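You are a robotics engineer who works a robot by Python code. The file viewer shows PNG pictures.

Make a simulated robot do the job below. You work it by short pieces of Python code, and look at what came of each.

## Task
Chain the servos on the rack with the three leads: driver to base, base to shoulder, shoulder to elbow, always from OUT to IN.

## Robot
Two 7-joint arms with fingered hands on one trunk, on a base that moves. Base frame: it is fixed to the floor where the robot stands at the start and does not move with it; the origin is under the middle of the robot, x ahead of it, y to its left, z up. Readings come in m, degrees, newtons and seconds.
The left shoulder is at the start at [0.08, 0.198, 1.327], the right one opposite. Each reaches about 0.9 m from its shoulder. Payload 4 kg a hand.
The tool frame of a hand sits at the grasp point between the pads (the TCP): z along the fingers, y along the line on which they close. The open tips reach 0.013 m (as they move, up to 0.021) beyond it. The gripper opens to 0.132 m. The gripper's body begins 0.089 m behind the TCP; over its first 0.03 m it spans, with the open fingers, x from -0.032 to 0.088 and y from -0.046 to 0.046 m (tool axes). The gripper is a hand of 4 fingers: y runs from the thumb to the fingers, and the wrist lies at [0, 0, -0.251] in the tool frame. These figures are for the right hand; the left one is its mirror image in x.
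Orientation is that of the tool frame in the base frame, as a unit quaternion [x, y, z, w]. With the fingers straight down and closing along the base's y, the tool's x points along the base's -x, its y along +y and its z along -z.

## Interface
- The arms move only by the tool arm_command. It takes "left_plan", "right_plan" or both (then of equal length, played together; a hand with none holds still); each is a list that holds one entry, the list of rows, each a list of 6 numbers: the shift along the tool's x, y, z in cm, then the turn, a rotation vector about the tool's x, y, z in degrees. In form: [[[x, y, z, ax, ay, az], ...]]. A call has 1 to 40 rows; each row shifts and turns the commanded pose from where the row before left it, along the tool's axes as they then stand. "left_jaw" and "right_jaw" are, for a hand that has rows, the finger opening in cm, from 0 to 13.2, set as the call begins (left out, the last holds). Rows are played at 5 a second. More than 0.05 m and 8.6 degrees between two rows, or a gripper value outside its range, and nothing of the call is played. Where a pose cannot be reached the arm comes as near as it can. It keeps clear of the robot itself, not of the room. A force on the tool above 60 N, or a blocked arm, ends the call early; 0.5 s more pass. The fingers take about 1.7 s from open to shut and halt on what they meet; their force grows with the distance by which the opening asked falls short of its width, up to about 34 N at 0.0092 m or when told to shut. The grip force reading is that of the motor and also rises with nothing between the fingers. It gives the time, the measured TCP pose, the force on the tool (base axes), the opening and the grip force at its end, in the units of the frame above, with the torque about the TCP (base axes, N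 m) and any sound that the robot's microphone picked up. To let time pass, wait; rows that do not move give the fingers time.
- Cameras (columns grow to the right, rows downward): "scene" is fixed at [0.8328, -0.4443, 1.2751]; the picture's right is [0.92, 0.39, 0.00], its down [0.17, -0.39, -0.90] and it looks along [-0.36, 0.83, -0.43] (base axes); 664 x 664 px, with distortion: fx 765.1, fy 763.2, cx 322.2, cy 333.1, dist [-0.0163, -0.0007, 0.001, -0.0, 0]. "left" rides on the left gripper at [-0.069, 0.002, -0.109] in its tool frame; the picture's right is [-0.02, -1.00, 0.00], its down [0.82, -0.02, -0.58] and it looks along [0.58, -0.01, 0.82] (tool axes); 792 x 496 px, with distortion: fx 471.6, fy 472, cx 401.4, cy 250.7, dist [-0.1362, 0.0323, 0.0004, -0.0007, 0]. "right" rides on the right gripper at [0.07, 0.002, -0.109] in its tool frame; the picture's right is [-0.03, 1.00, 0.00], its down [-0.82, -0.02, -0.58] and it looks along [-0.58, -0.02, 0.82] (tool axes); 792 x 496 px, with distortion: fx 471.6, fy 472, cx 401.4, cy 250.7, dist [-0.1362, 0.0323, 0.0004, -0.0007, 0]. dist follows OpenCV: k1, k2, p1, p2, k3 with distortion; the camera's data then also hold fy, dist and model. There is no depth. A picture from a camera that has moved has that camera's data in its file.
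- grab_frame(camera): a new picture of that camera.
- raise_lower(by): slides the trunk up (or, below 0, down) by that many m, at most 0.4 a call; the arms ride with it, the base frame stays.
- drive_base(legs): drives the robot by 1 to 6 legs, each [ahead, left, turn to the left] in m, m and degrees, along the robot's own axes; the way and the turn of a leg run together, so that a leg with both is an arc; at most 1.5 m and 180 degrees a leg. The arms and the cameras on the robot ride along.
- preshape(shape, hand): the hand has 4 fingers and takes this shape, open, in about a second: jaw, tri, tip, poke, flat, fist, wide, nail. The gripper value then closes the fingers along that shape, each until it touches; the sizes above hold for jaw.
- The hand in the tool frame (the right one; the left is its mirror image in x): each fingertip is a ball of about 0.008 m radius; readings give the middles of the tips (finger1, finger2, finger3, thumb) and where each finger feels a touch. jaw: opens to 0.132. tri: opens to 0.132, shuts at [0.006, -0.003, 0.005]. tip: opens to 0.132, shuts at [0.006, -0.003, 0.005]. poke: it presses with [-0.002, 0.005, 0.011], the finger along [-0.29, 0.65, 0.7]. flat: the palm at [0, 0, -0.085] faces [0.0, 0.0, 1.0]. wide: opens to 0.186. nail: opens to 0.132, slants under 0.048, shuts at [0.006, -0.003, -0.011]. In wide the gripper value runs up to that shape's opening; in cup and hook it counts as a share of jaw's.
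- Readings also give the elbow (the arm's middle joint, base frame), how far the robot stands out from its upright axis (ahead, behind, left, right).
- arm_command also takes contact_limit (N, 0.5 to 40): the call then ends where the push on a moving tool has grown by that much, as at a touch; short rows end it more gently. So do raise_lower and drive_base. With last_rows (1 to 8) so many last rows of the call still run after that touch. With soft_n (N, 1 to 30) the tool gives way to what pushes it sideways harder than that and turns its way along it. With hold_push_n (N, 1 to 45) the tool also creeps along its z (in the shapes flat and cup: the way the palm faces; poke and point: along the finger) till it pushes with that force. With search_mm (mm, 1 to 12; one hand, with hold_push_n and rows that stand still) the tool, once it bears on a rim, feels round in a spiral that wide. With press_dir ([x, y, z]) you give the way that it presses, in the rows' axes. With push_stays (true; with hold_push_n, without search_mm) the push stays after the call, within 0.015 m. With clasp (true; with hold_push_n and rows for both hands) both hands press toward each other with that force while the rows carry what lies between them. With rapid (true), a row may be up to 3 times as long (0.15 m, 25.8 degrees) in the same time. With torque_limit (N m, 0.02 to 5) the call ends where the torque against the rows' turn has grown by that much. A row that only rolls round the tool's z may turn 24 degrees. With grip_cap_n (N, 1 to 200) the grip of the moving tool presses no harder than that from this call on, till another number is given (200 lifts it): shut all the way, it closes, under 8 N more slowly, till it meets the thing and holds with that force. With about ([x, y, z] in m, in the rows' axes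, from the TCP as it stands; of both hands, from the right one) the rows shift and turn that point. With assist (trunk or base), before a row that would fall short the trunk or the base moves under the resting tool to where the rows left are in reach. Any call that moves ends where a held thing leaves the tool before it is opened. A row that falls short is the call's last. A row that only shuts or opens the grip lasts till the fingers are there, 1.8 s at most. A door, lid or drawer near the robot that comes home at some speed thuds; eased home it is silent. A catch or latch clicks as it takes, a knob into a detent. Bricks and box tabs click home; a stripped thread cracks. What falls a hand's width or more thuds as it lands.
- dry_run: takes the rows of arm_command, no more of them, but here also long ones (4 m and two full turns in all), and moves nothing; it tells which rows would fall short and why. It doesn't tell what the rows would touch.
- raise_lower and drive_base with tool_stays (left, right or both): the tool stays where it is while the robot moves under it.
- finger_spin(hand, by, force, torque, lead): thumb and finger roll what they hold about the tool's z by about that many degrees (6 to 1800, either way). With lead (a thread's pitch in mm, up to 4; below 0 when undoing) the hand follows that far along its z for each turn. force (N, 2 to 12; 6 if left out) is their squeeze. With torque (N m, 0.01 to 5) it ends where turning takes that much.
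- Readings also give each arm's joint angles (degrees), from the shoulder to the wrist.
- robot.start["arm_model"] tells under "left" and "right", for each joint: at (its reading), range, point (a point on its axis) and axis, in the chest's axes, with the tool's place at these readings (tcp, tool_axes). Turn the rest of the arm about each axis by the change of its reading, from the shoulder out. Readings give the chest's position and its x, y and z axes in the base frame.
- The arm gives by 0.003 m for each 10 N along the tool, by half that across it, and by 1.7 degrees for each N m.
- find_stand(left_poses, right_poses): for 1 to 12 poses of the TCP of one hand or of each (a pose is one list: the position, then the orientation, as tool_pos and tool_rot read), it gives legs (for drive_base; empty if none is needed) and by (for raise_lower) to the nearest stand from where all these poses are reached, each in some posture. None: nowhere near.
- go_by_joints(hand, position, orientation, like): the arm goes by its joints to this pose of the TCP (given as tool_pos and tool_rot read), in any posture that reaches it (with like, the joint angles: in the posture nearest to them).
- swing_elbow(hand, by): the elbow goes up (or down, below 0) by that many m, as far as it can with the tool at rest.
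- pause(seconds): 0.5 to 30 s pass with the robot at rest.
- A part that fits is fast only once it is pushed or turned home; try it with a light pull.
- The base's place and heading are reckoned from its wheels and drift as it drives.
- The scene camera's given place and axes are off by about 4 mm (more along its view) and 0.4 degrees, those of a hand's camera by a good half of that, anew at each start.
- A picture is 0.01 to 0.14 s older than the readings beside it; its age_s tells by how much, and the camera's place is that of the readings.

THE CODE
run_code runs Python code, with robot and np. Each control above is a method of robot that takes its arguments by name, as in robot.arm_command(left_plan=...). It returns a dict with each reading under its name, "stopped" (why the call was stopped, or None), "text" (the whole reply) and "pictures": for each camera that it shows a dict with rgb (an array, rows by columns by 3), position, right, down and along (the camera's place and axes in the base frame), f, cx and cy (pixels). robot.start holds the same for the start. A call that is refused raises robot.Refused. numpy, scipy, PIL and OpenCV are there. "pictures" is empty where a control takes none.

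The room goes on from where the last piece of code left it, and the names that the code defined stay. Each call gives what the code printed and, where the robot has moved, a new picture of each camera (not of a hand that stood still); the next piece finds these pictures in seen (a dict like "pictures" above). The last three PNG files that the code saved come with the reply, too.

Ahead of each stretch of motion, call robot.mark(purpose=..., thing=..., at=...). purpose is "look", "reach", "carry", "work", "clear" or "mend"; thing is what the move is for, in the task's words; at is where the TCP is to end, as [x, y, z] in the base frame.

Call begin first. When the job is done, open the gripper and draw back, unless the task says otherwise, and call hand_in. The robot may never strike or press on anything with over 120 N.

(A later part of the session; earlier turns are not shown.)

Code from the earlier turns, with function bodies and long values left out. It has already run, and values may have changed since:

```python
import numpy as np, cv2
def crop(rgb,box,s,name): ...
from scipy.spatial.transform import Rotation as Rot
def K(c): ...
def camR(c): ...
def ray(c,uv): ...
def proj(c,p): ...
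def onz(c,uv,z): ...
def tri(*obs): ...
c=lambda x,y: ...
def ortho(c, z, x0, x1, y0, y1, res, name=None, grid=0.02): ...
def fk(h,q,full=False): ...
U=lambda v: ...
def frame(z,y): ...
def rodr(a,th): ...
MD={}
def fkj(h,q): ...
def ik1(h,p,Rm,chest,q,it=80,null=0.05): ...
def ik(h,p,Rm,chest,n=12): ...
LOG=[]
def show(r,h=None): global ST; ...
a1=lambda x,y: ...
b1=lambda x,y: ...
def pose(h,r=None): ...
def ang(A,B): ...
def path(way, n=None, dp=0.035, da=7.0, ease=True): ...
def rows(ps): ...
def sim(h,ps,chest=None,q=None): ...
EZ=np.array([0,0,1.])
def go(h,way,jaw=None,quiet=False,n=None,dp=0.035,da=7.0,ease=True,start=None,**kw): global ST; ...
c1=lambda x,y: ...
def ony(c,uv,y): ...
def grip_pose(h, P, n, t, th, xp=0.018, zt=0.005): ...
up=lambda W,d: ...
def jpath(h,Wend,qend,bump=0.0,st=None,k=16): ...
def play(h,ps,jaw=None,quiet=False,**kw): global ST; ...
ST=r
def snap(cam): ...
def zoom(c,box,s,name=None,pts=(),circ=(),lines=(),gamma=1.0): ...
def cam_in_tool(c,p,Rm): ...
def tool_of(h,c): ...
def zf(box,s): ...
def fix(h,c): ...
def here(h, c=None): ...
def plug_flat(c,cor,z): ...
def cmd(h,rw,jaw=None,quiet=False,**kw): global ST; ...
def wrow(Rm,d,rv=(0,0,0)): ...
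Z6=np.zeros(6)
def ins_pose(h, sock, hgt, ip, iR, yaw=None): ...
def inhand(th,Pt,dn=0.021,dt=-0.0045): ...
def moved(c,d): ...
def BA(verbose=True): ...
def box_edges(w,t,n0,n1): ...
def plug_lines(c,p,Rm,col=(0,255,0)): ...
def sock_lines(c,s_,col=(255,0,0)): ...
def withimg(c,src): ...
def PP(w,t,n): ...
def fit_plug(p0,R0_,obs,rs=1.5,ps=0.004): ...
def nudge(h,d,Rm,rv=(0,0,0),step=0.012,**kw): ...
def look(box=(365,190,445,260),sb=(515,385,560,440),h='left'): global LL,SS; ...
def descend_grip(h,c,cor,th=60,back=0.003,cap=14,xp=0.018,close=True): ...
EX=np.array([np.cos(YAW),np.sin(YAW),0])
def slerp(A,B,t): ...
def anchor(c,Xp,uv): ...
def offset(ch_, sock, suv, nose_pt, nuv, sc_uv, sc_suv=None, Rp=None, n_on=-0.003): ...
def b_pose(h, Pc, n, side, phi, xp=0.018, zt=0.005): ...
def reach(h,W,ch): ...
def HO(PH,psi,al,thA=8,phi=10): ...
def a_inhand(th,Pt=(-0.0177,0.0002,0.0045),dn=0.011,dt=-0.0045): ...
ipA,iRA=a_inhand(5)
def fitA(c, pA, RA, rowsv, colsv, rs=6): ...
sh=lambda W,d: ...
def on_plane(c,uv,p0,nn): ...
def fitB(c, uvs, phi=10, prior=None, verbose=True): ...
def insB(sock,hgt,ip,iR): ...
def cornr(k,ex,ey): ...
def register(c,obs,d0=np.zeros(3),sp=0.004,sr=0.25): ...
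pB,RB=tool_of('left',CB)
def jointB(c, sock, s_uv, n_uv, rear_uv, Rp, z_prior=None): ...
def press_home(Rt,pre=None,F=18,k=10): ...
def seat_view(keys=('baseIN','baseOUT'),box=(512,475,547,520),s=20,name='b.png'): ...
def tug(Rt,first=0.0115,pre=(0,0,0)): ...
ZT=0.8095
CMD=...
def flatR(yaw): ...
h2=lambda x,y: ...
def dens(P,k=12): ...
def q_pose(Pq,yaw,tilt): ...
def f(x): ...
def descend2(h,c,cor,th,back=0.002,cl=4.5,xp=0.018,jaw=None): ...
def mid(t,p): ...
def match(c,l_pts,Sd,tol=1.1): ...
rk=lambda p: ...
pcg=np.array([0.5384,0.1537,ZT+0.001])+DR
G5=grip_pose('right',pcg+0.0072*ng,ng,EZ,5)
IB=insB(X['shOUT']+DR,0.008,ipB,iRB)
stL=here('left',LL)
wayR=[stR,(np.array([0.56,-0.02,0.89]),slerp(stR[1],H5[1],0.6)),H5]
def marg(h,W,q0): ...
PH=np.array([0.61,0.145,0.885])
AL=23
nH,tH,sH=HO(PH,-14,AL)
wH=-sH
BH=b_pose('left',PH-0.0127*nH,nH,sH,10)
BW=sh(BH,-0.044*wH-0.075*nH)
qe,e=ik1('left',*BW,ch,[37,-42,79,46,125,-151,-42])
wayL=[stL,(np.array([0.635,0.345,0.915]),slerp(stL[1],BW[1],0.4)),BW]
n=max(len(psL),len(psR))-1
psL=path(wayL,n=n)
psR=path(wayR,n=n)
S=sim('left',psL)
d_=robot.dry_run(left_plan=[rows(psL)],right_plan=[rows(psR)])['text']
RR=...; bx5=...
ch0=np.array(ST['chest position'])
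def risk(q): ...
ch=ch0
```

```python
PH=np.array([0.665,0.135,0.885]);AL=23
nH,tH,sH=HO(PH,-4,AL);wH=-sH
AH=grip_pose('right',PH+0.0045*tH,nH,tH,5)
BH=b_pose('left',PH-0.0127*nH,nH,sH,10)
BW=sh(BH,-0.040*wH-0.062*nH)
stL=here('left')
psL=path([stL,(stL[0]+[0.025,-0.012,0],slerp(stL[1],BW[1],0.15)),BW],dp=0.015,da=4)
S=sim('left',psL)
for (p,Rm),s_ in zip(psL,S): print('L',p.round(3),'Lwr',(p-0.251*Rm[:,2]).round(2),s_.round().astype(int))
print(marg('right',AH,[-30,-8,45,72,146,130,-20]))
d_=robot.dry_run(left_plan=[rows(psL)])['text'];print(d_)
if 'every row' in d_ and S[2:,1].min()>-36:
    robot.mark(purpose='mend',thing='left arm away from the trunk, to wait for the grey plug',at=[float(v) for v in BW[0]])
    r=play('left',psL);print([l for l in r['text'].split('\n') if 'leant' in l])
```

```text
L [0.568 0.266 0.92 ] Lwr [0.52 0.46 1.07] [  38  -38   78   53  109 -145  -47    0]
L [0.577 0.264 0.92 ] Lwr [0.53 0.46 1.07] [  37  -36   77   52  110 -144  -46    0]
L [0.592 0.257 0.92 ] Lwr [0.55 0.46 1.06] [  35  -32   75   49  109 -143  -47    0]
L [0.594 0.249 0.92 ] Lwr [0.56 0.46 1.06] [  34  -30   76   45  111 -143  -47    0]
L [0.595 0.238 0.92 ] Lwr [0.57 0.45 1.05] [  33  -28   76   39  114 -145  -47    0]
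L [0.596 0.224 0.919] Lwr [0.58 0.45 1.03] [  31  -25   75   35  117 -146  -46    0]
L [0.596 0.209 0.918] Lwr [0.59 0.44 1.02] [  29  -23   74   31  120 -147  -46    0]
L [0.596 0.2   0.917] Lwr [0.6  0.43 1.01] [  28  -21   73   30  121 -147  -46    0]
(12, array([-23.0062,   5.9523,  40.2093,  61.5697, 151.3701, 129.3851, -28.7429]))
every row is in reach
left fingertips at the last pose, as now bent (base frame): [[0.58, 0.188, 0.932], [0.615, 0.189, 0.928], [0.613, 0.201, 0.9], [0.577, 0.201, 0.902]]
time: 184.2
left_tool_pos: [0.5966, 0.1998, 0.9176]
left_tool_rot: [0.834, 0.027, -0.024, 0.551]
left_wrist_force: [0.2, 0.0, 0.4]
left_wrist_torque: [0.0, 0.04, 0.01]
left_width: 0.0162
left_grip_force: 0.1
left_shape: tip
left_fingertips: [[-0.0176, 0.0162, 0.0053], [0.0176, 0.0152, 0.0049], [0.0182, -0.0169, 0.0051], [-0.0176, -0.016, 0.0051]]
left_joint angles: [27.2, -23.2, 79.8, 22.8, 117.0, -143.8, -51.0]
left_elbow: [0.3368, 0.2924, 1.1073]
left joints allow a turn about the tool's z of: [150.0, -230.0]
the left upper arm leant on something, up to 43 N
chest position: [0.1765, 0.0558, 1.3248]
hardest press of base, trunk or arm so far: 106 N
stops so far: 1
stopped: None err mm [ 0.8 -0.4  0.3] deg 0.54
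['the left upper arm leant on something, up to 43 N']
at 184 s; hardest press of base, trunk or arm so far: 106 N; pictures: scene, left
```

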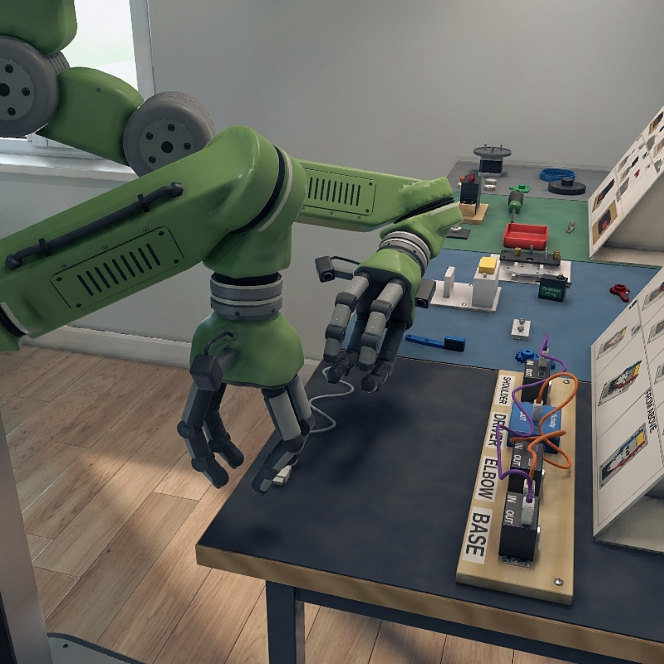

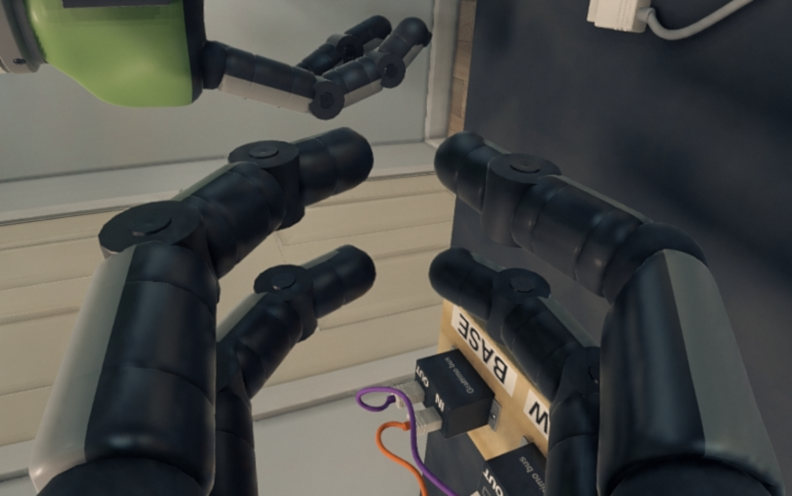

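```python
z_=zf(bx5,8)
cor=[z_(251,338),z_(473,336),z_(474,594),z_(254,596)]
pcg,ng=plug_flat(fix('right',RR),cor,ZT)
G5=grip_pose('right',np.r_[pcg[:2],ZT+0.001]+0.0072*ng,ng,EZ,5)
RR=snap('right')['pictures']['right'];stR=here('right',RR);print(stR[0],G5[0])
psR=path([stR,sh(G5,np.array([0.001,-0.018,0.028])),up(G5,0.014)],dp=0.02)
print(sim('right',psR).round(0))
robot.mark(purpose='reach',thing='near plug of the grey lead (shoulder to elbow)',at=[float(v) for v in G5[0]])
r=play('right',psR);print([l for l in r['text'].split('\n') if 'leant' in l])
RR=snap('right')['pictures']['right']
u=proj(fix('right',RR),pcg);bx5=(int(u[0])-50,int(u[1])-60);print(bx5)
zoom(RR,(bx5[0],bx5[1],bx5[0]+100,bx5[1]+110),8,'c.png',gamma=0.7)
```

```text
plug centre [0.5412 0.1499 0.8095] yaw -84.2 W 13.35 L 19.76
[0.5494 0.0626 0.8725] [0.5437 0.1253 0.817 ]
[[-38. -23.  64.  67. 119. 143. -27.   0.]
 [-39. -23.  65.  64. 121. 140. -23.   0.]
 [-41. -20.  63.  62. 124. 137. -18.   0.]
 [-43. -18.  60.  60. 126. 135. -14.   0.]
 [-45. -15.  57.  59. 128. 132. -10.   0.]
 [-45. -13.  56.  57. 129. 130.  -8.   0.]]
time: 186.4
right_tool_pos: [0.5432, 0.1227, 0.8303]
right_tool_rot: [0.742, -0.669, 0.034, 0.028]
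right_wrist_force: [-0.5, -0.5, 0.1]
right_wrist_torque: [-0.02, 0.01, 0.0]
right_width: 0.0231
right_grip_force: 0.0
right_shape: tip
right_fingertips: [[0.018, 0.0189, 0.0054], [-0.0176, 0.0196, 0.0051], [-0.0181, -0.0186, 0.0053], [0.0179, -0.0189, 0.0055]]
right_joint angles: [-45.1, -6.6, 38.2, 73.8, 122.8, 138.7, -14.8]
right_elbow: [0.3266, -0.0728, 1.0358]
right joints allow a turn about the tool's z of: [190.0, -170.0]
chest position: [0.1764, 0.0561, 1.3248]
hardest press of base, trunk or arm so far: 106 N
stops so far: 1
stopped: None err mm [-0.5 -2.6 -0.7] deg 0.29
[]
(352, 201)
at 186 s; hardest press of base, trunk or arm so far: 106 N; pictures: scene, right, c.png
```

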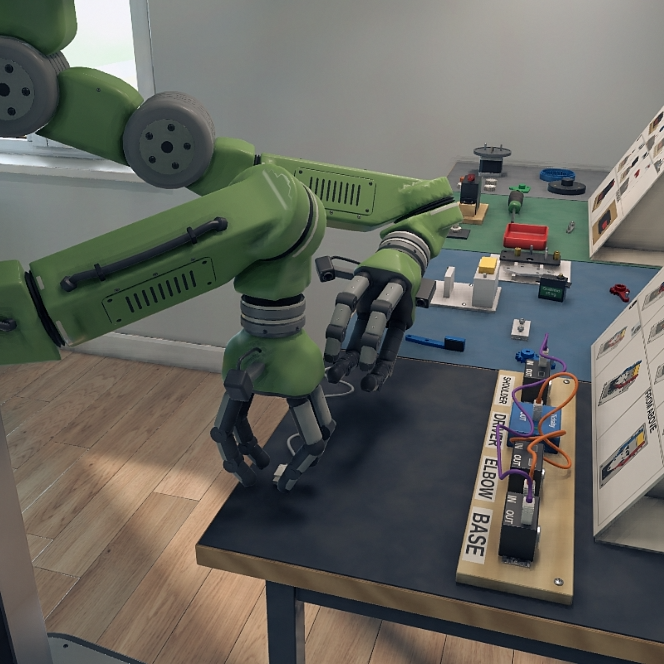

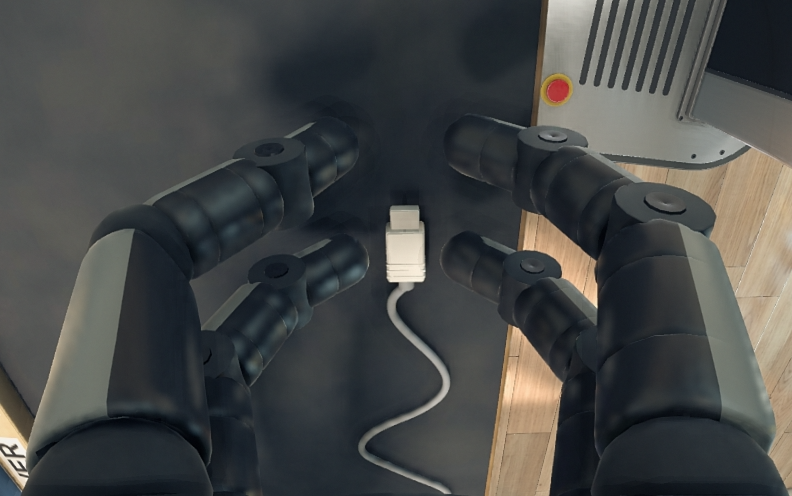

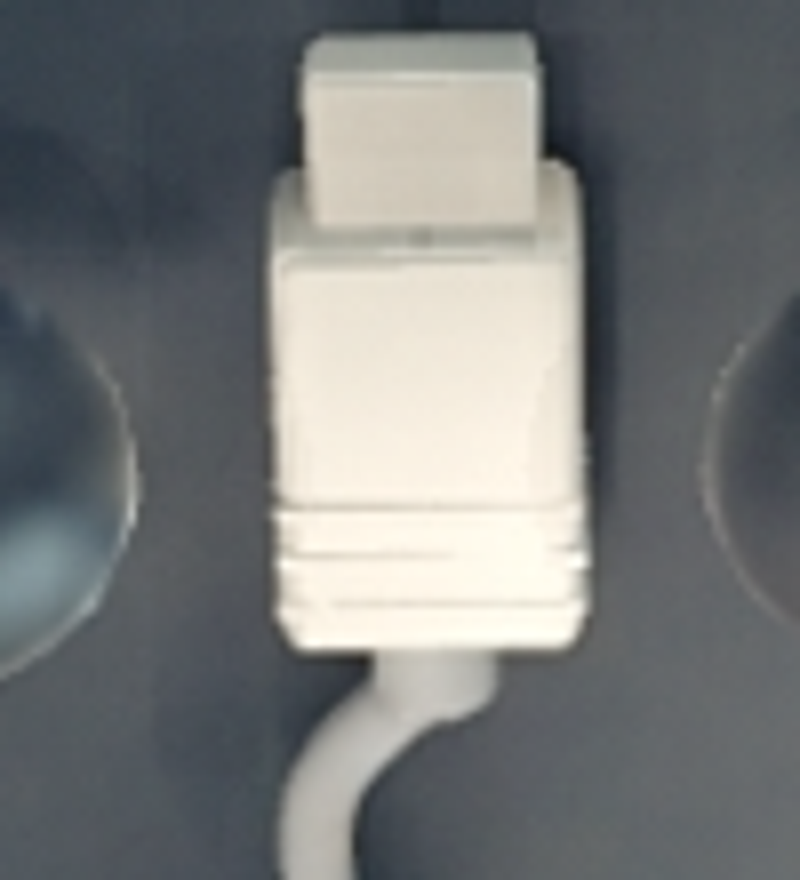

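```python
z_=zf(bx5,8)
cor=[z_(270,255),z_(583,248),z_(586,648),z_(283,652)]
pcg,ng=plug_flat(fix('right',RR),cor,ZT)
G5=grip_pose('right',np.r_[pcg[:2],ZT]+0.0069*ng,ng,EZ,5)
stR=here('right',RR);print('delta',((G5[0]-stR[0])*1e3).round(1),ang(G5[1],stR[1]))
ps=[stR]+[up(G5,d) for d in (0.007,0.004,0.002,0.0005,-0.001,-0.0025,-0.004,-0.005)]
r=play('right',ps,contact_limit=4.5,jaw=2.0)
RR=snap('right')['pictures']['right'];pA,RA=here('right',RR);Pp_=pA+RA@[-0.018,0,0.005];print('P',Pp_,'ahead of centre',(Pp_-pcg)@ng)
zoom(RR,(352,190,452,300),8,'c.png',gamma=0.7,pts=[proj(fix('right',RR),Pp_)])
```

```text
plug centre [0.5405 0.1483 0.8095] yaw -84.2 W 12.97 L 19.58
delta [ -0.6   1.1 -12.6] 0.194290044886799
time: 188.5
right_tool_pos: [0.5445, 0.1244, 0.8169]
right_tool_rot: [0.742, -0.669, 0.034, 0.028]
right_wrist_force: [-0.2, -0.9, 1.0]
right_wrist_torque: [-0.01, 0.0, 0.0]
right_width: 0.0192
right_grip_force: 0.0
right_shape: tip
right_fingertips: [[0.0182, 0.019, 0.0057], [-0.018, 0.0186, 0.0053], [-0.0185, -0.0183, 0.0043], [0.0178, -0.0178, 0.0053]]
right_joint angles: [-45.1, -5.3, 35.4, 73.5, 125.2, 135.3, -12.2]
right_elbow: [0.3234, -0.0733, 1.0319]
right joints allow a turn about the tool's z of: [190.0, -170.0]
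chest position: [0.1767, 0.0562, 1.3248]
hardest press of base, trunk or arm so far: 106 N
stops so far: 1
stopped in row 8 (right hand): the force on the tool changed by as much as was asked; the commanded pose now lies on the row's line, as far along as the tool got
stopped: stopped in row 8 (right hand): the force on the tool changed by as much as was asked; the commanded pose now lies on the row's line, as far along as the tool got err mm [1.5 0.3 5.9] deg 0.27
P [0.5429 0.1428 0.8081] ahead of centre 0.0057424444081068775
at 188 s; hardest press of base, trunk or arm so far: 106 N; pictures: scene, right, c.png
```

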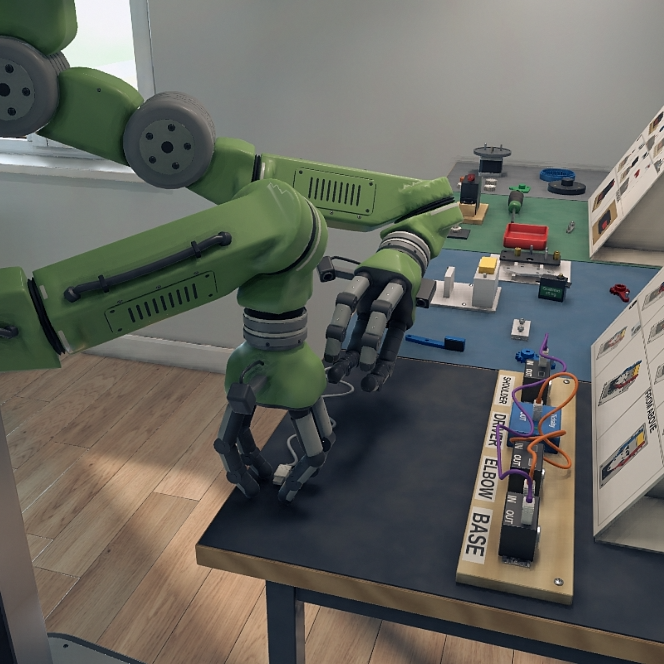

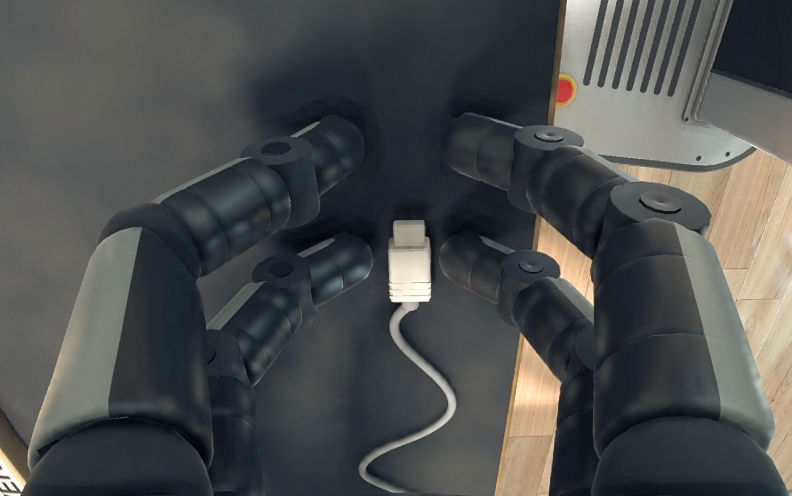

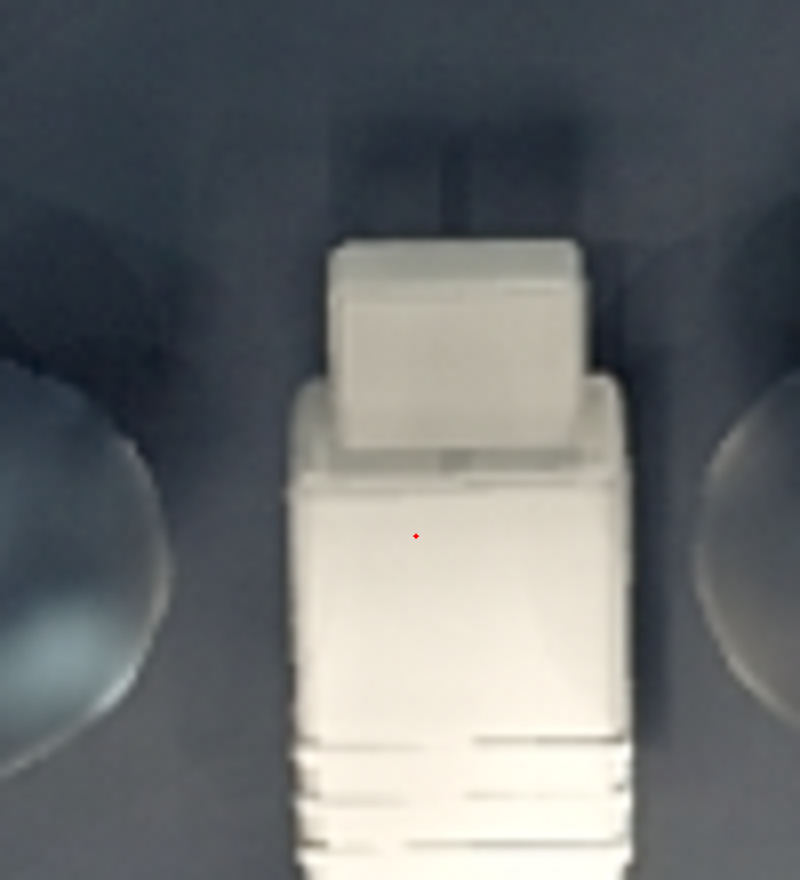

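```python
Ra=G5[1]
r=cmd('right',[wrow(Ra,-0.0009*EZ-0.0008*EX),Z6,Z6,Z6,Z6],jaw=0,grip_cap_n=14,hold_push_n=4,press_dir=Ra.T@-EZ)
RR=snap('right')['pictures']['right'];pA,RA=here('right',RR);cr=fix('right',RR)
zoom(cr,(352,205,452,315),8,'c.png',gamma=0.7,lines=plug_lines(cr,pA+RA@ipA,RA@iRA))
```

```text
time: 190.0
right_tool_pos: [0.5438, 0.1237, 0.8146]
right_tool_rot: [0.742, -0.669, 0.034, 0.026]
right_wrist_force: [0.7, -0.1, 2.5]
right_mean force: [0.49, 0.43, 3.03]
right_wrist_torque: [0.03, -0.04, 0.0]
right_width: 0.0036
right_grip_force: 14.0
right_shape: tip
right_fingertips: [[0.0183, 0.0052, 0.0042], [-0.0179, 0.0118, 0.0041], [-0.0181, -0.0108, 0.0046], [0.0179, -0.0059, 0.0038]]
right_touch: [-, [-0.0189, 0.0074, 0.0058], [-0.0192, -0.0063, 0.0054], -]
right_joint angles: [-45.1, -5.6, 35.3, 73.9, 125.4, 135.0, -11.9]
right_elbow: [0.3231, -0.0725, 1.0302]
right joints allow a turn about the tool's z of: [190.0, -170.0]
chest position: [0.1763, 0.0562, 1.3248]
hardest press of base, trunk or arm so far: 106 N
stops so far: 1
at 190 s; hardest press of base, trunk or arm so far: 106 N; pictures: scene, right, c.png
```

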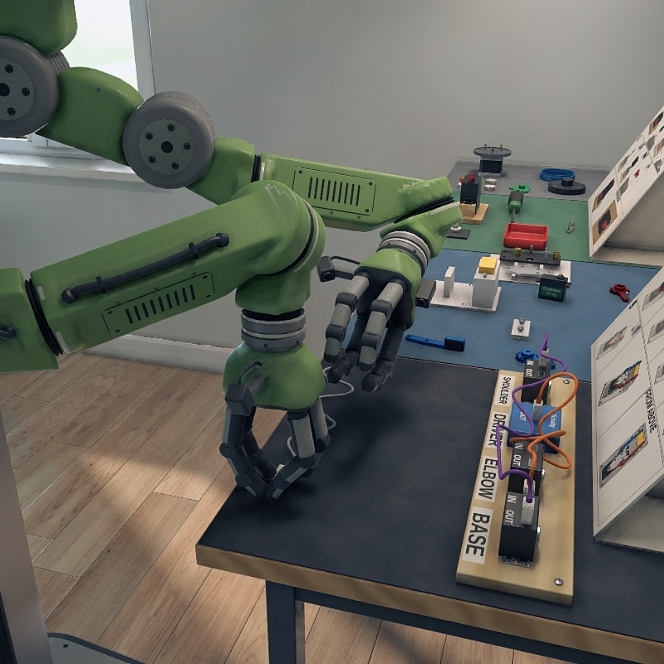

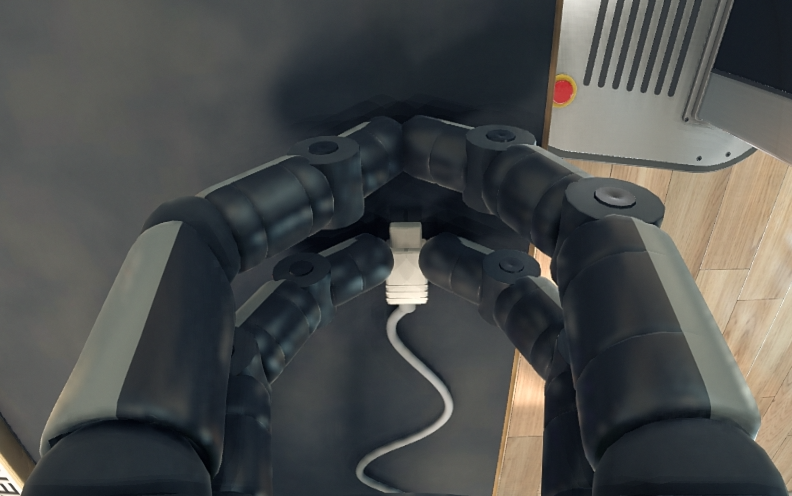

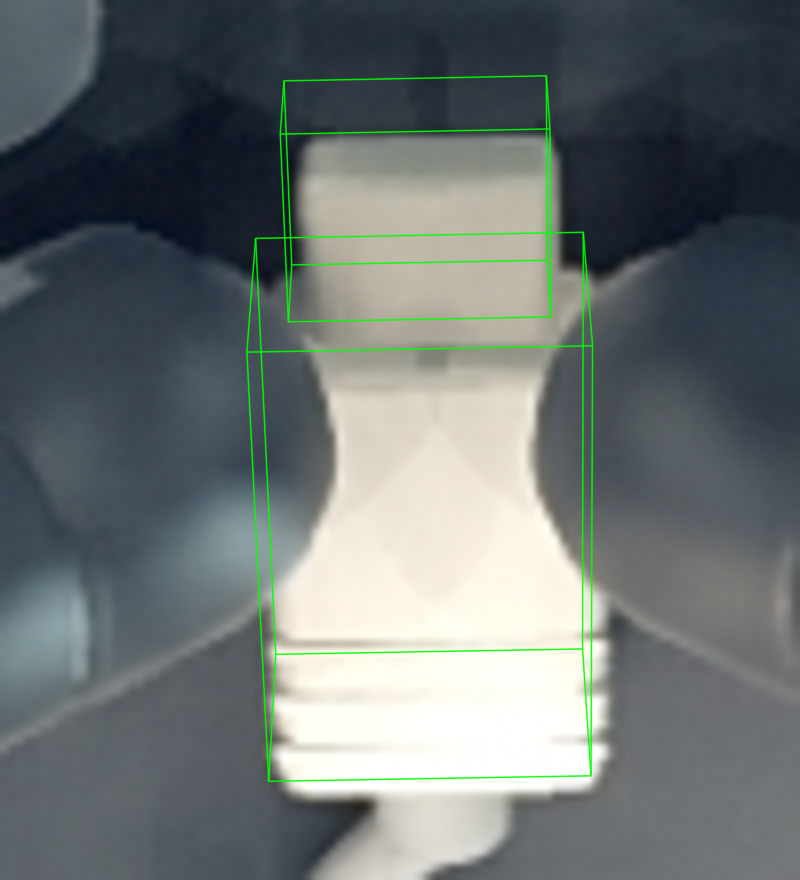

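```python
ipA5=ipA-0.0012*iRA[:,2]+[0,0.0006,0]
stR=(pA,RA)
way=[stR,up(stR,0.010),(np.array([0.562,0.112,0.852]),slerp(RA,AH[1],0.55)),(np.array([0.615,0.108,0.885]),slerp(RA,AH[1],0.95)),AH]
psR=path(way,dp=0.018,da=4);S=sim('right',psR)
for (p,Rm),s_ in list(zip(psR,S))[::2]: print(p.round(3),'block',(p+Rm@[-0.05,0,-0.10]).round(3),s_.round().astype(int))
d_=robot.dry_run(right_plan=[rows(psR)])['text'];print(d_)
if 'every row' in d_:
    robot.mark(purpose='carry',thing='grey lead plug to the left hand, for shoulder OUT',at=[float(v) for v in AH[0]])
    r=play('right',psR);print([l for l in r['text'].split('\n') if 'leant' in l])
    RR=snap('right')['pictures']['right'];pA,RA=here('right',RR);cr=fix('right',RR)
    pg,Rg=pA+RA@ipA5,RA@iRA
    zoom(cr,(352,205,452,315),8,'c.png',gamma=0.7,lines=plug_lines(cr,pg,Rg))
    LL=snap('left')['pictures']['left'];u=proj(LL,pg+Rg@PP(0,0,-0.02));bxL=(int(u[0])-60,int(u[1])-50);print(bxL)
    zoom(LL,(bxL[0],bxL[1],bxL[0]+120,bxL[1]+100),8,'b.png',gamma=0.7,lines=plug_lines(LL,pg,Rg))
```

```text
[0.544 0.124 0.815] block [0.537 0.182 0.91 ] [-45  -8  41  68 128 132 -10   0]
[0.545 0.123 0.831] block [0.538 0.178 0.929] [-44 -13  52  63 130 131 -10   0]
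[0.557 0.114 0.847] block [0.551 0.155 0.951] [-37 -16  52  70 138 130 -16   0]
[0.579 0.11  0.867] block [0.574 0.139 0.975] [-32 -13  50  72 143 132 -22   0]
[0.613 0.108 0.885] block [0.61  0.127 0.995] [-26  -8  48  70 148 133 -28   0]
[0.648 0.111 0.888] block [0.645 0.128 0.998] [-24   0  45  64 150 131 -29   0]
[0.669 0.115 0.888] block [0.666 0.131 0.999] [-23   6  41  61 152 129 -29   0]
every row is in reach
right fingertips at the last pose, as now bent (base frame): [[0.666, 0.098, 0.879], [0.653, 0.131, 0.89], [0.676, 0.135, 0.889], [0.676, 0.1, 0.879]]
time: 193.0
right_tool_pos: [0.6687, 0.113, 0.8888]
right_tool_rot: [0.756, -0.635, -0.121, -0.1]
right_wrist_force: [0.5, 0.6, 0.1]
right_wrist_torque: [0.0, 0.02, 0.0]
right_width: 0.0032
right_grip_force: 14.3
right_shape: tip
right_fingertips: [[0.0183, 0.0052, 0.0042], [-0.0179, 0.0118, 0.0041], [-0.0181, -0.0108, 0.0046], [0.0179, -0.0059, 0.0038]]
right_touch: [-, [-0.0185, 0.007, 0.0069], [-0.018, -0.0066, 0.0061], -]
right_joint angles: [-22.5, 7.8, 34.1, 68.0, 149.4, 132.8, -30.5]
right_elbow: [0.4054, -0.0792, 1.0583]
right joints allow a turn about the tool's z of: [200.0, -140.0]
chest position: [0.1769, 0.0559, 1.3248]
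hardest press of base, trunk or arm so far: 106 N
stops so far: 1
stopped: None err mm [ 0.2 -1.9  0.5] deg 0.16
[]
(334, 226)
at 193 s; hardest press of base, trunk or arm so far: 106 N; pictures: scene, right, c.png, b.png
```

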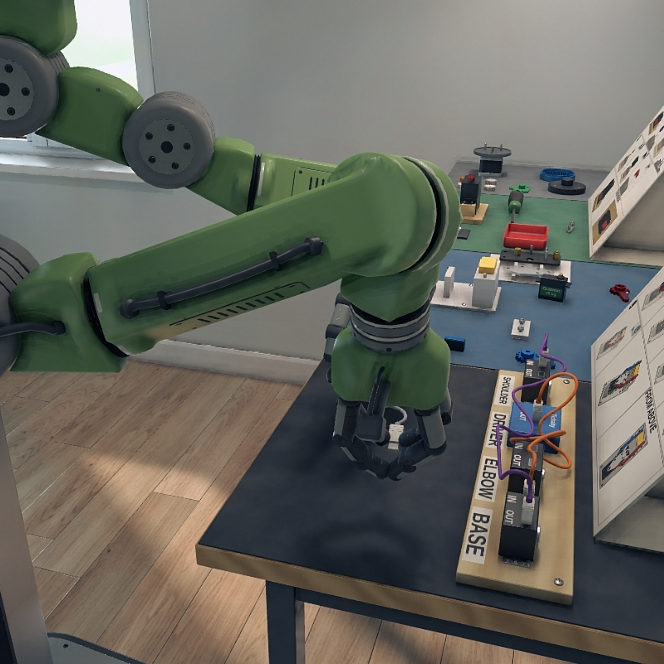

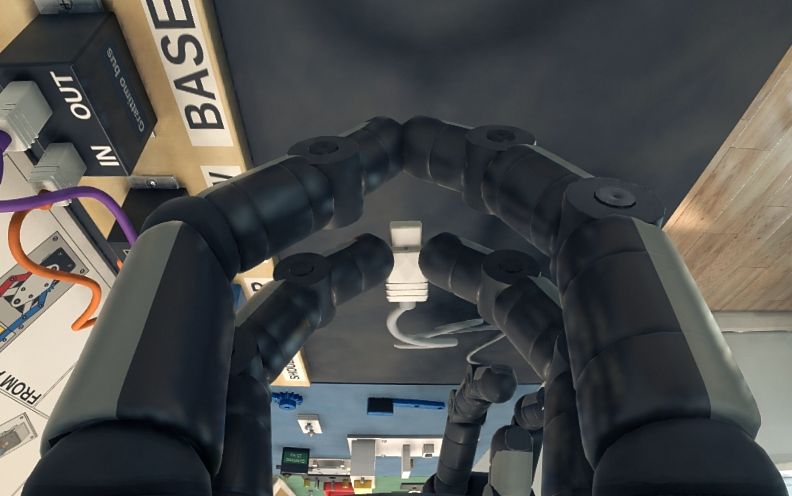

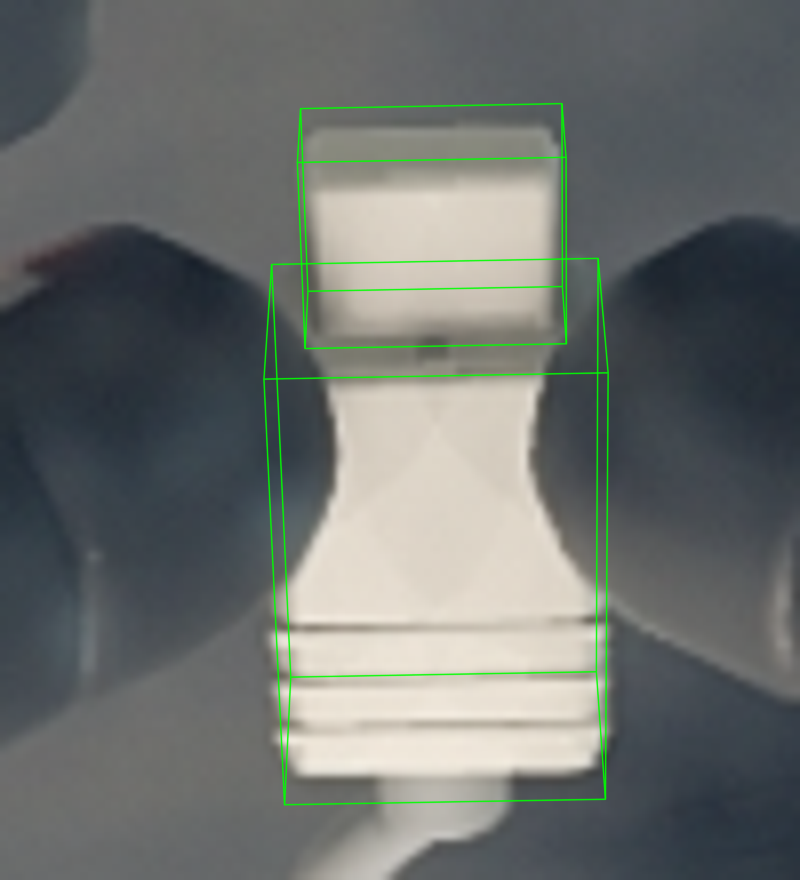

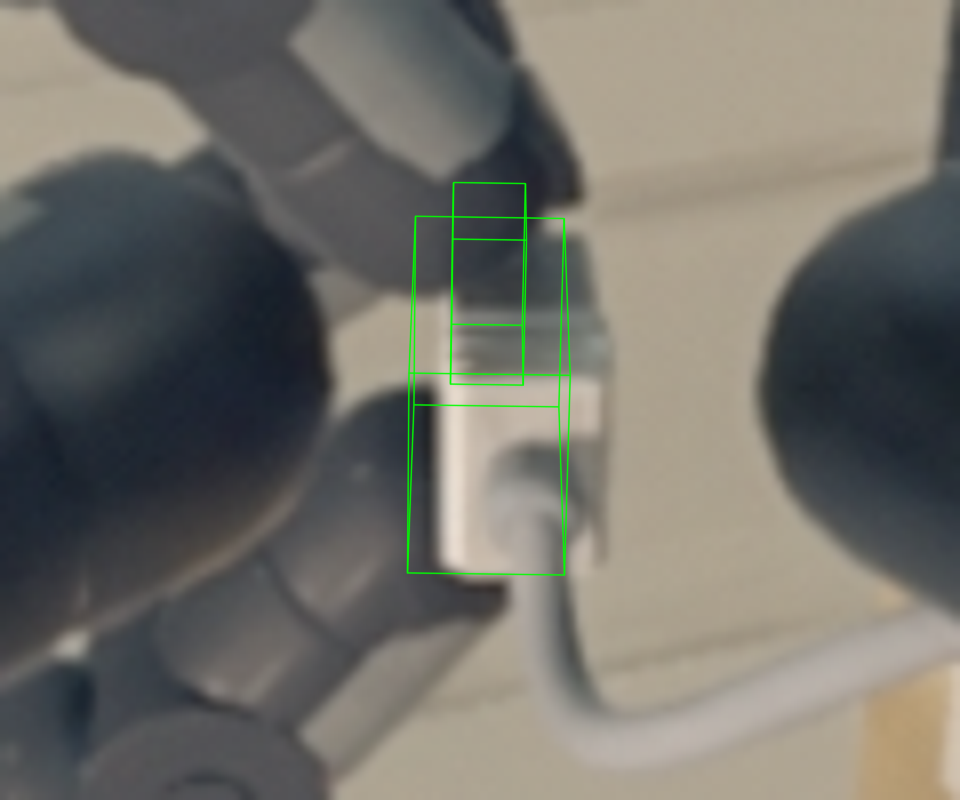

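```python
z_=zf(bxL,8)
piv=pA+RA@np.array([-0.018,0.0005,0.0045])
Rr=Rot.from_rotvec(Rg[:,0]*np.radians(-2.5)).as_matrix()
print('rear dz',(Rr@(-0.017*Rg[:,2])+0.017*Rg[:,2])@Rg[:,1])
pg2,Rg2=piv+Rr@(pg-piv),Rr@Rg
rear=pg2+Rg2@PP(0,0,-0.028)
o,d=ray(LL,z_(521,477));v=rear-o;dsh=(o+d*(v@d))-rear;print('shift w,t,n',(Rg2.T@dsh*1e3).round(2))
pg2=pg2+dsh;wv,tv,nv=Rg2.T
B5=b_pose('left',pg2-0.0235*nv,nv,-wv,10)
stL=here('left',LL);print('now rel',(Rg2.T@(stL[0]-B5[0])*1e3).round(1),ang(stL[1],B5[1]))
way=[stL,sh(B5,-0.035*wv-0.024*nv),sh(B5,-0.018*wv-0.014*nv),sh(B5,-0.013*nv)]
psL=path(way,dp=0.012);print(sim('left',psL).round(0)[[0,3,-1]])
robot.mark(purpose='reach',thing='grey lead plug held out by the right hand',at=[float(x) for x in B5[0]])
r=play('left',psL);print([l for l in r['text'].split('\n') if 'leant' in l or 'right_touch' in l])
def both():
    global LL,RR,cr,pB,RB
    LL=snap('left')['pictures']['left'];RR=snap('right')['pictures']['right'];cr=fix('right',RR);pB,RB=here('left',LL)
    Pb=pB+RB@[0.018,0,0.005]
    zoom(LL,(350,200,460,310),8,'b.png',gamma=0.7,lines=plug_lines(LL,pg2,Rg2),pts=[proj(LL,Pb)])
    pA_,RA_=here('right',RR)
    zoom(cr,(345,210,465,370),6,'c.png',gamma=0.7,pts=[proj(cr,pB+RB@[0.018,y,0.005]) for y in (-0.016,0.016)])
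both()
```

```text
rear dz -0.0007415295852107132
shift w,t,n [ 0.17 -1.11 -0.17]
now rel [-39.9   3.8 -63. ] 2.832665315837532
[[  28.  -22.   74.   30.  120. -147.  -46.    0.]
 [  24.  -21.   67.   35.  119. -141.  -49.    0.]
 [  21.   -8.   55.   33.  116. -135.  -53.    0.]]
time: 194.9
left_tool_pos: [0.6435, 0.1637, 0.8967]
left_tool_rot: [0.82, 0.023, -0.023, 0.572]
left_wrist_force: [0.3, -0.1, 0.2]
left_wrist_torque: [-0.01, 0.02, -0.04]
left_width: 0.0162
left_grip_force: 0.1
left_shape: tip
left_fingertips: [[-0.0176, 0.0162, 0.0053], [0.0176, 0.0152, 0.0049], [0.0182, -0.0169, 0.0051], [-0.0176, -0.016, 0.0051]]
left_joint angles: [20.2, -9.8, 64.7, 21.4, 112.6, -131.7, -58.8]
left_elbow: [0.3765, 0.2979, 1.0915]
left joints allow a turn about the tool's z of: [130.0, -240.0]
chest position: [0.1781, 0.0552, 1.326]
hardest press of base, trunk or arm so far: 106 N
stops so far: 1
stopped: None err mm [ 0.7  0.6 -0.3] deg 0.1
['right_touch: [-, [-0.019, 0.0066, 0.0056], [-0.0192, -0.0064, 0.0061], -]']
at 195 s; hardest press of base, trunk or arm so far: 106 N; pictures: scene, left, b.png, c.png
```

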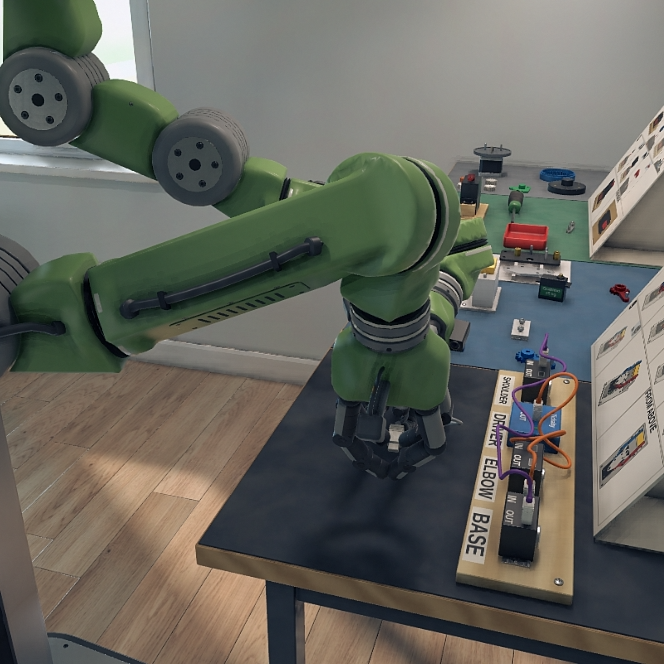

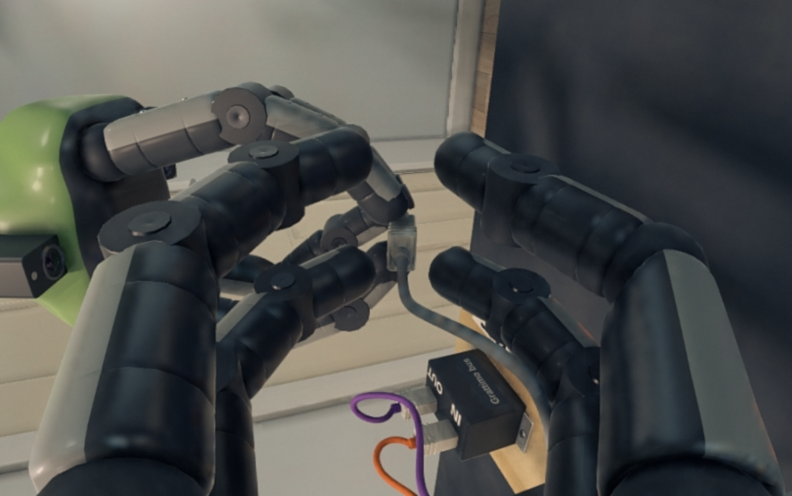

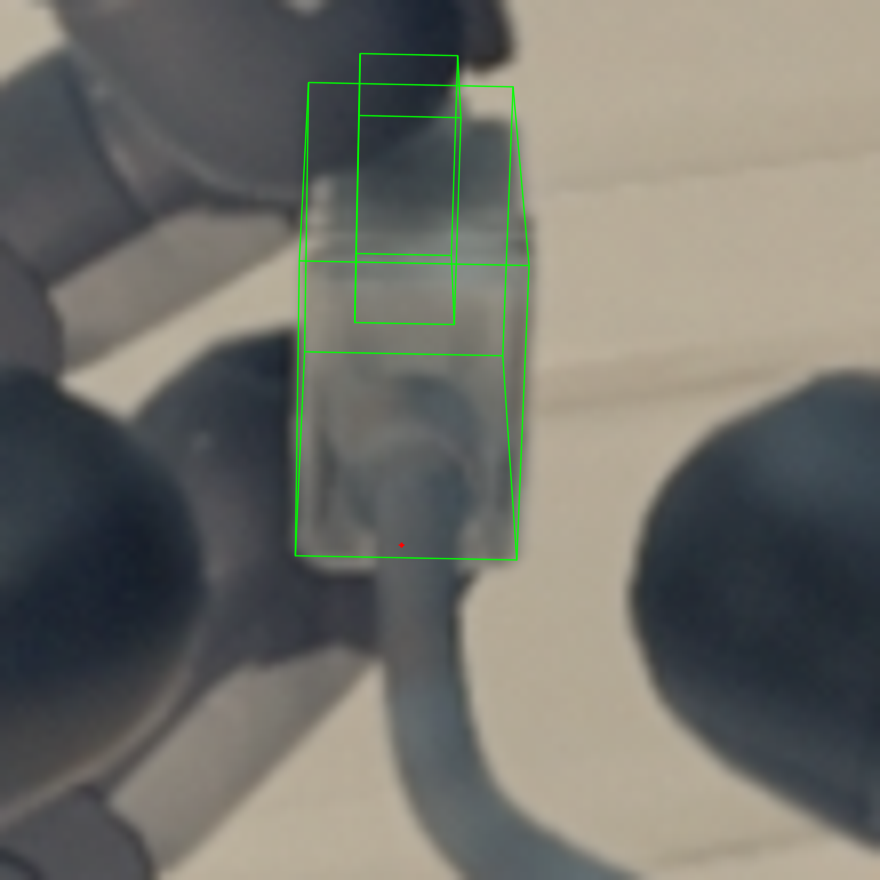

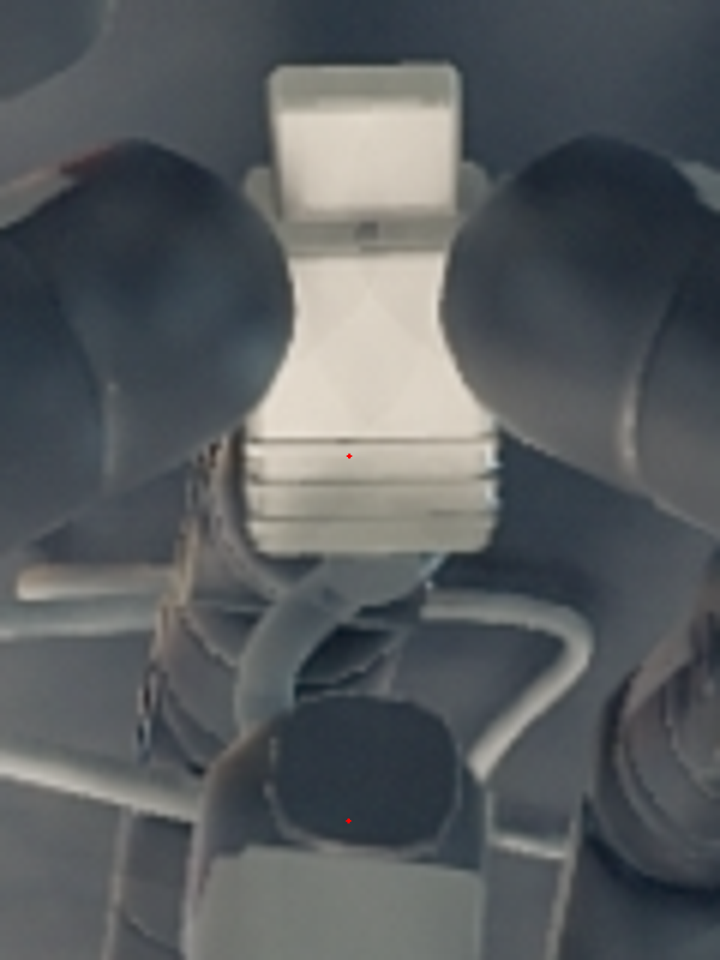

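```python
Rb=B5[1]
r=cmd('left',[wrow(Rb,nv*d) for d in (0.005,0.005,0.003)],quiet=True);print(r['left_wrist_force'],r['right_wrist_force'])
both()
Pb=pB+RB@[0.018,0,0.005];print('P rel nose (w,t,n)',(Rg2.T@(Pb-pg2)*1e3).round(1))
```

```text
[-0.2, 0.1, -0.5] [0.9, -0.2, 1.2]
P rel nose (w,t,n) [ -0.5  -1.2 -22.8]
at 196 s; hardest press of base, trunk or arm so far: 106 N; pictures: scene, left, b.png, c.png
```

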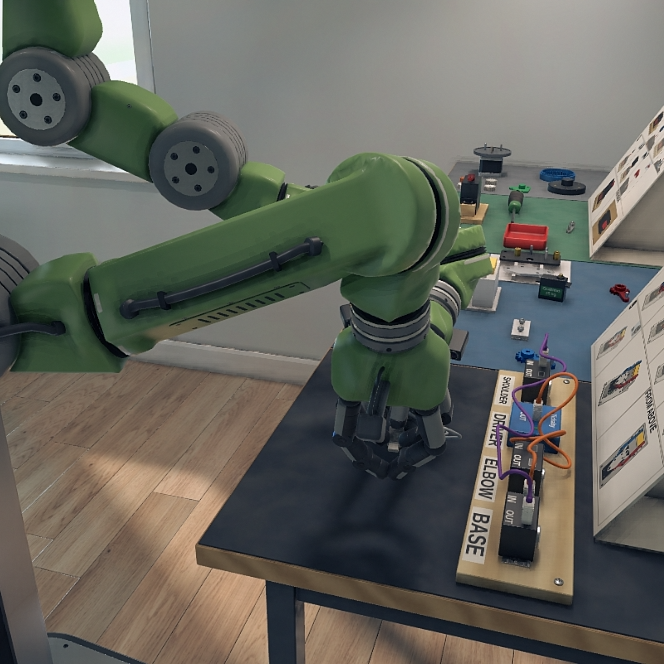

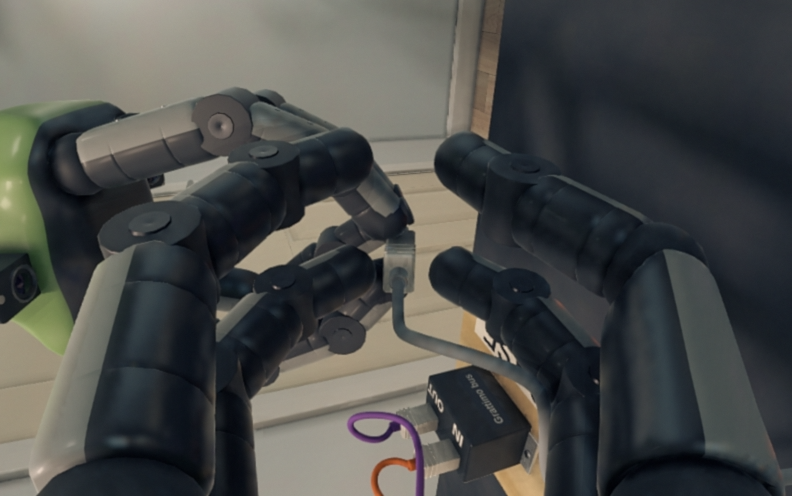

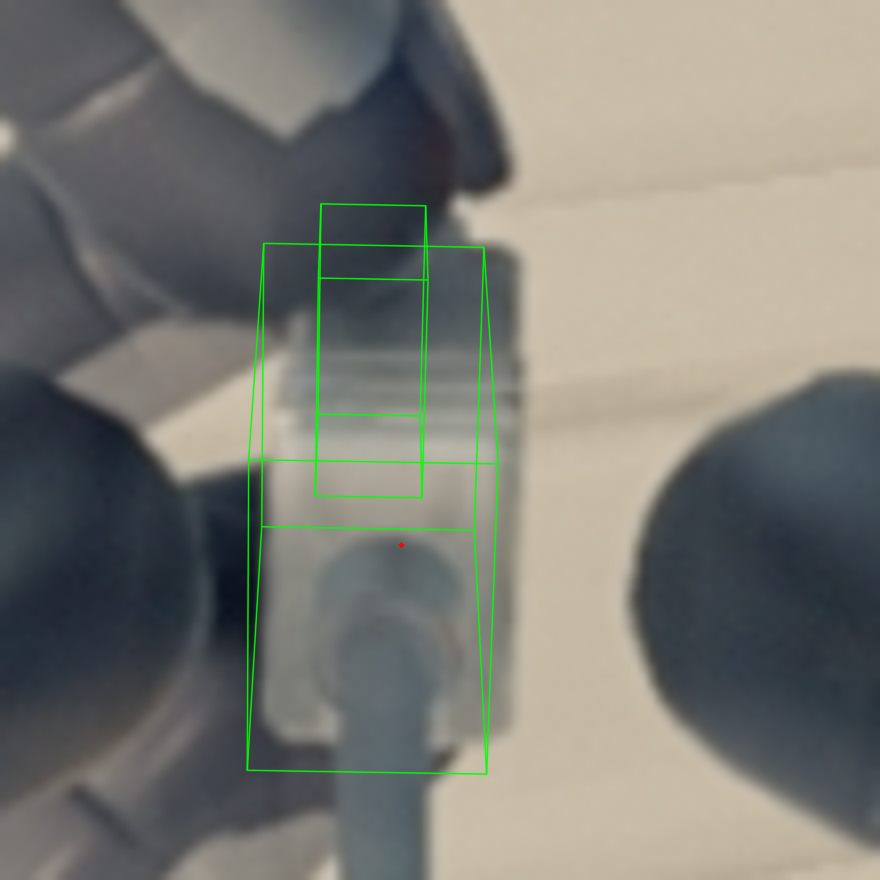

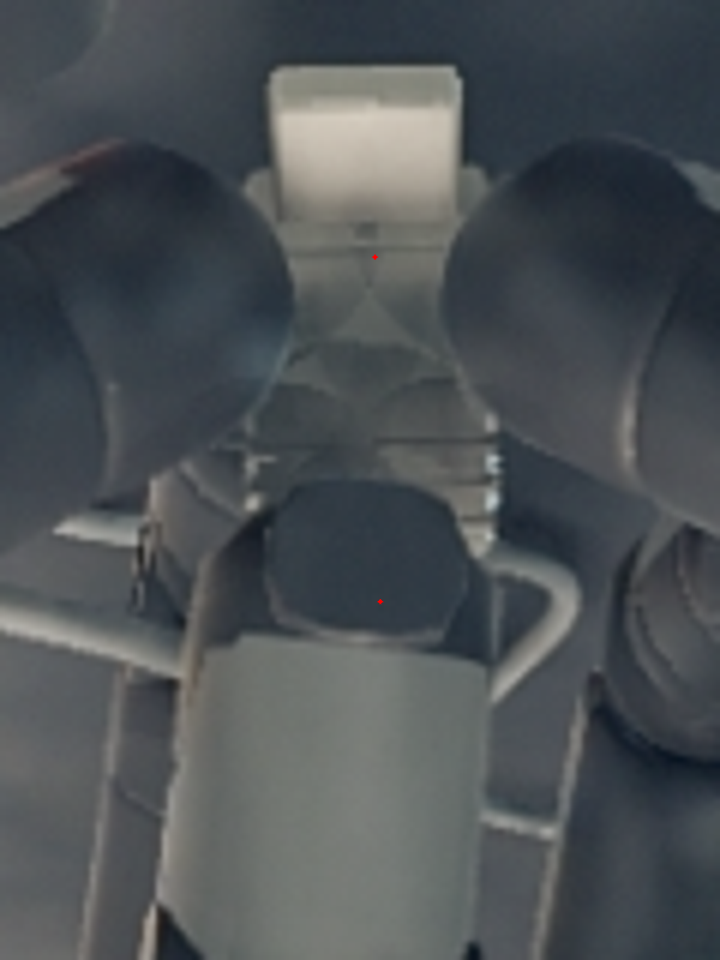

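```python
r=cmd('left',[wrow(Rb,0.001*tv+0.0003*nv),Z6,Z6,Z6],jaw=0,grip_cap_n=14)
print([l for l in r['text'].split('\n') if l.startswith('right') and ('force' in l or 'touch' in l)])
both()
tl=[x for x in r['text'].split('\n') if x.startswith('left_touch')]
print(tl)
```

```text
time: 197.5
left_tool_pos: [0.6469, 0.1506, 0.8938]
left_tool_rot: [0.82, 0.023, -0.023, 0.571]
left_wrist_force: [-0.6, 0.0, -0.6]
left_mean force: [-0.04, 0.7, -0.25]
left_wrist_torque: [-0.01, 0.0, 0.0]
left_width: 0.0
left_grip_force: 13.9
left_shape: tip
left_fingertips: [[-0.0179, 0.0074, 0.007], [0.0188, 0.0097, 0.005], [0.0183, -0.011, 0.0049], [-0.0178, -0.0049, 0.0072]]
left_touch: [-, [0.0184, 0.0048, 0.0048], [0.0183, -0.0048, 0.0059], -]
left_joint angles: [18.4, -10.1, 63.7, 22.6, 111.2, -128.7, -60.1]
left_elbow: [0.3736, 0.2961, 1.0921]
left joints allow a turn about the tool's z of: [130.0, -240.0]
chest position: [0.178, 0.0552, 1.326]
hardest press of base, trunk or arm so far: 106 N
stops so far: 1
['right_wrist_force: [-0.1, -0.4, 0.5]', 'right_mean force: [0.03, -0.35, 0.41]', 'right_grip_force: 14.1', 'right_touch: [-, [-0.0192, 0.0073, 0.0054], [-0.0193, -0.0056, 0.0056], -]']
['left_touch: [-, [0.0184, 0.0048, 0.0048], [0.0183, -0.0048, 0.0059], -]']
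at 200 s; hardest press of base, trunk or arm so far: 106 N; pictures: scene, left, b.png, c.png
```

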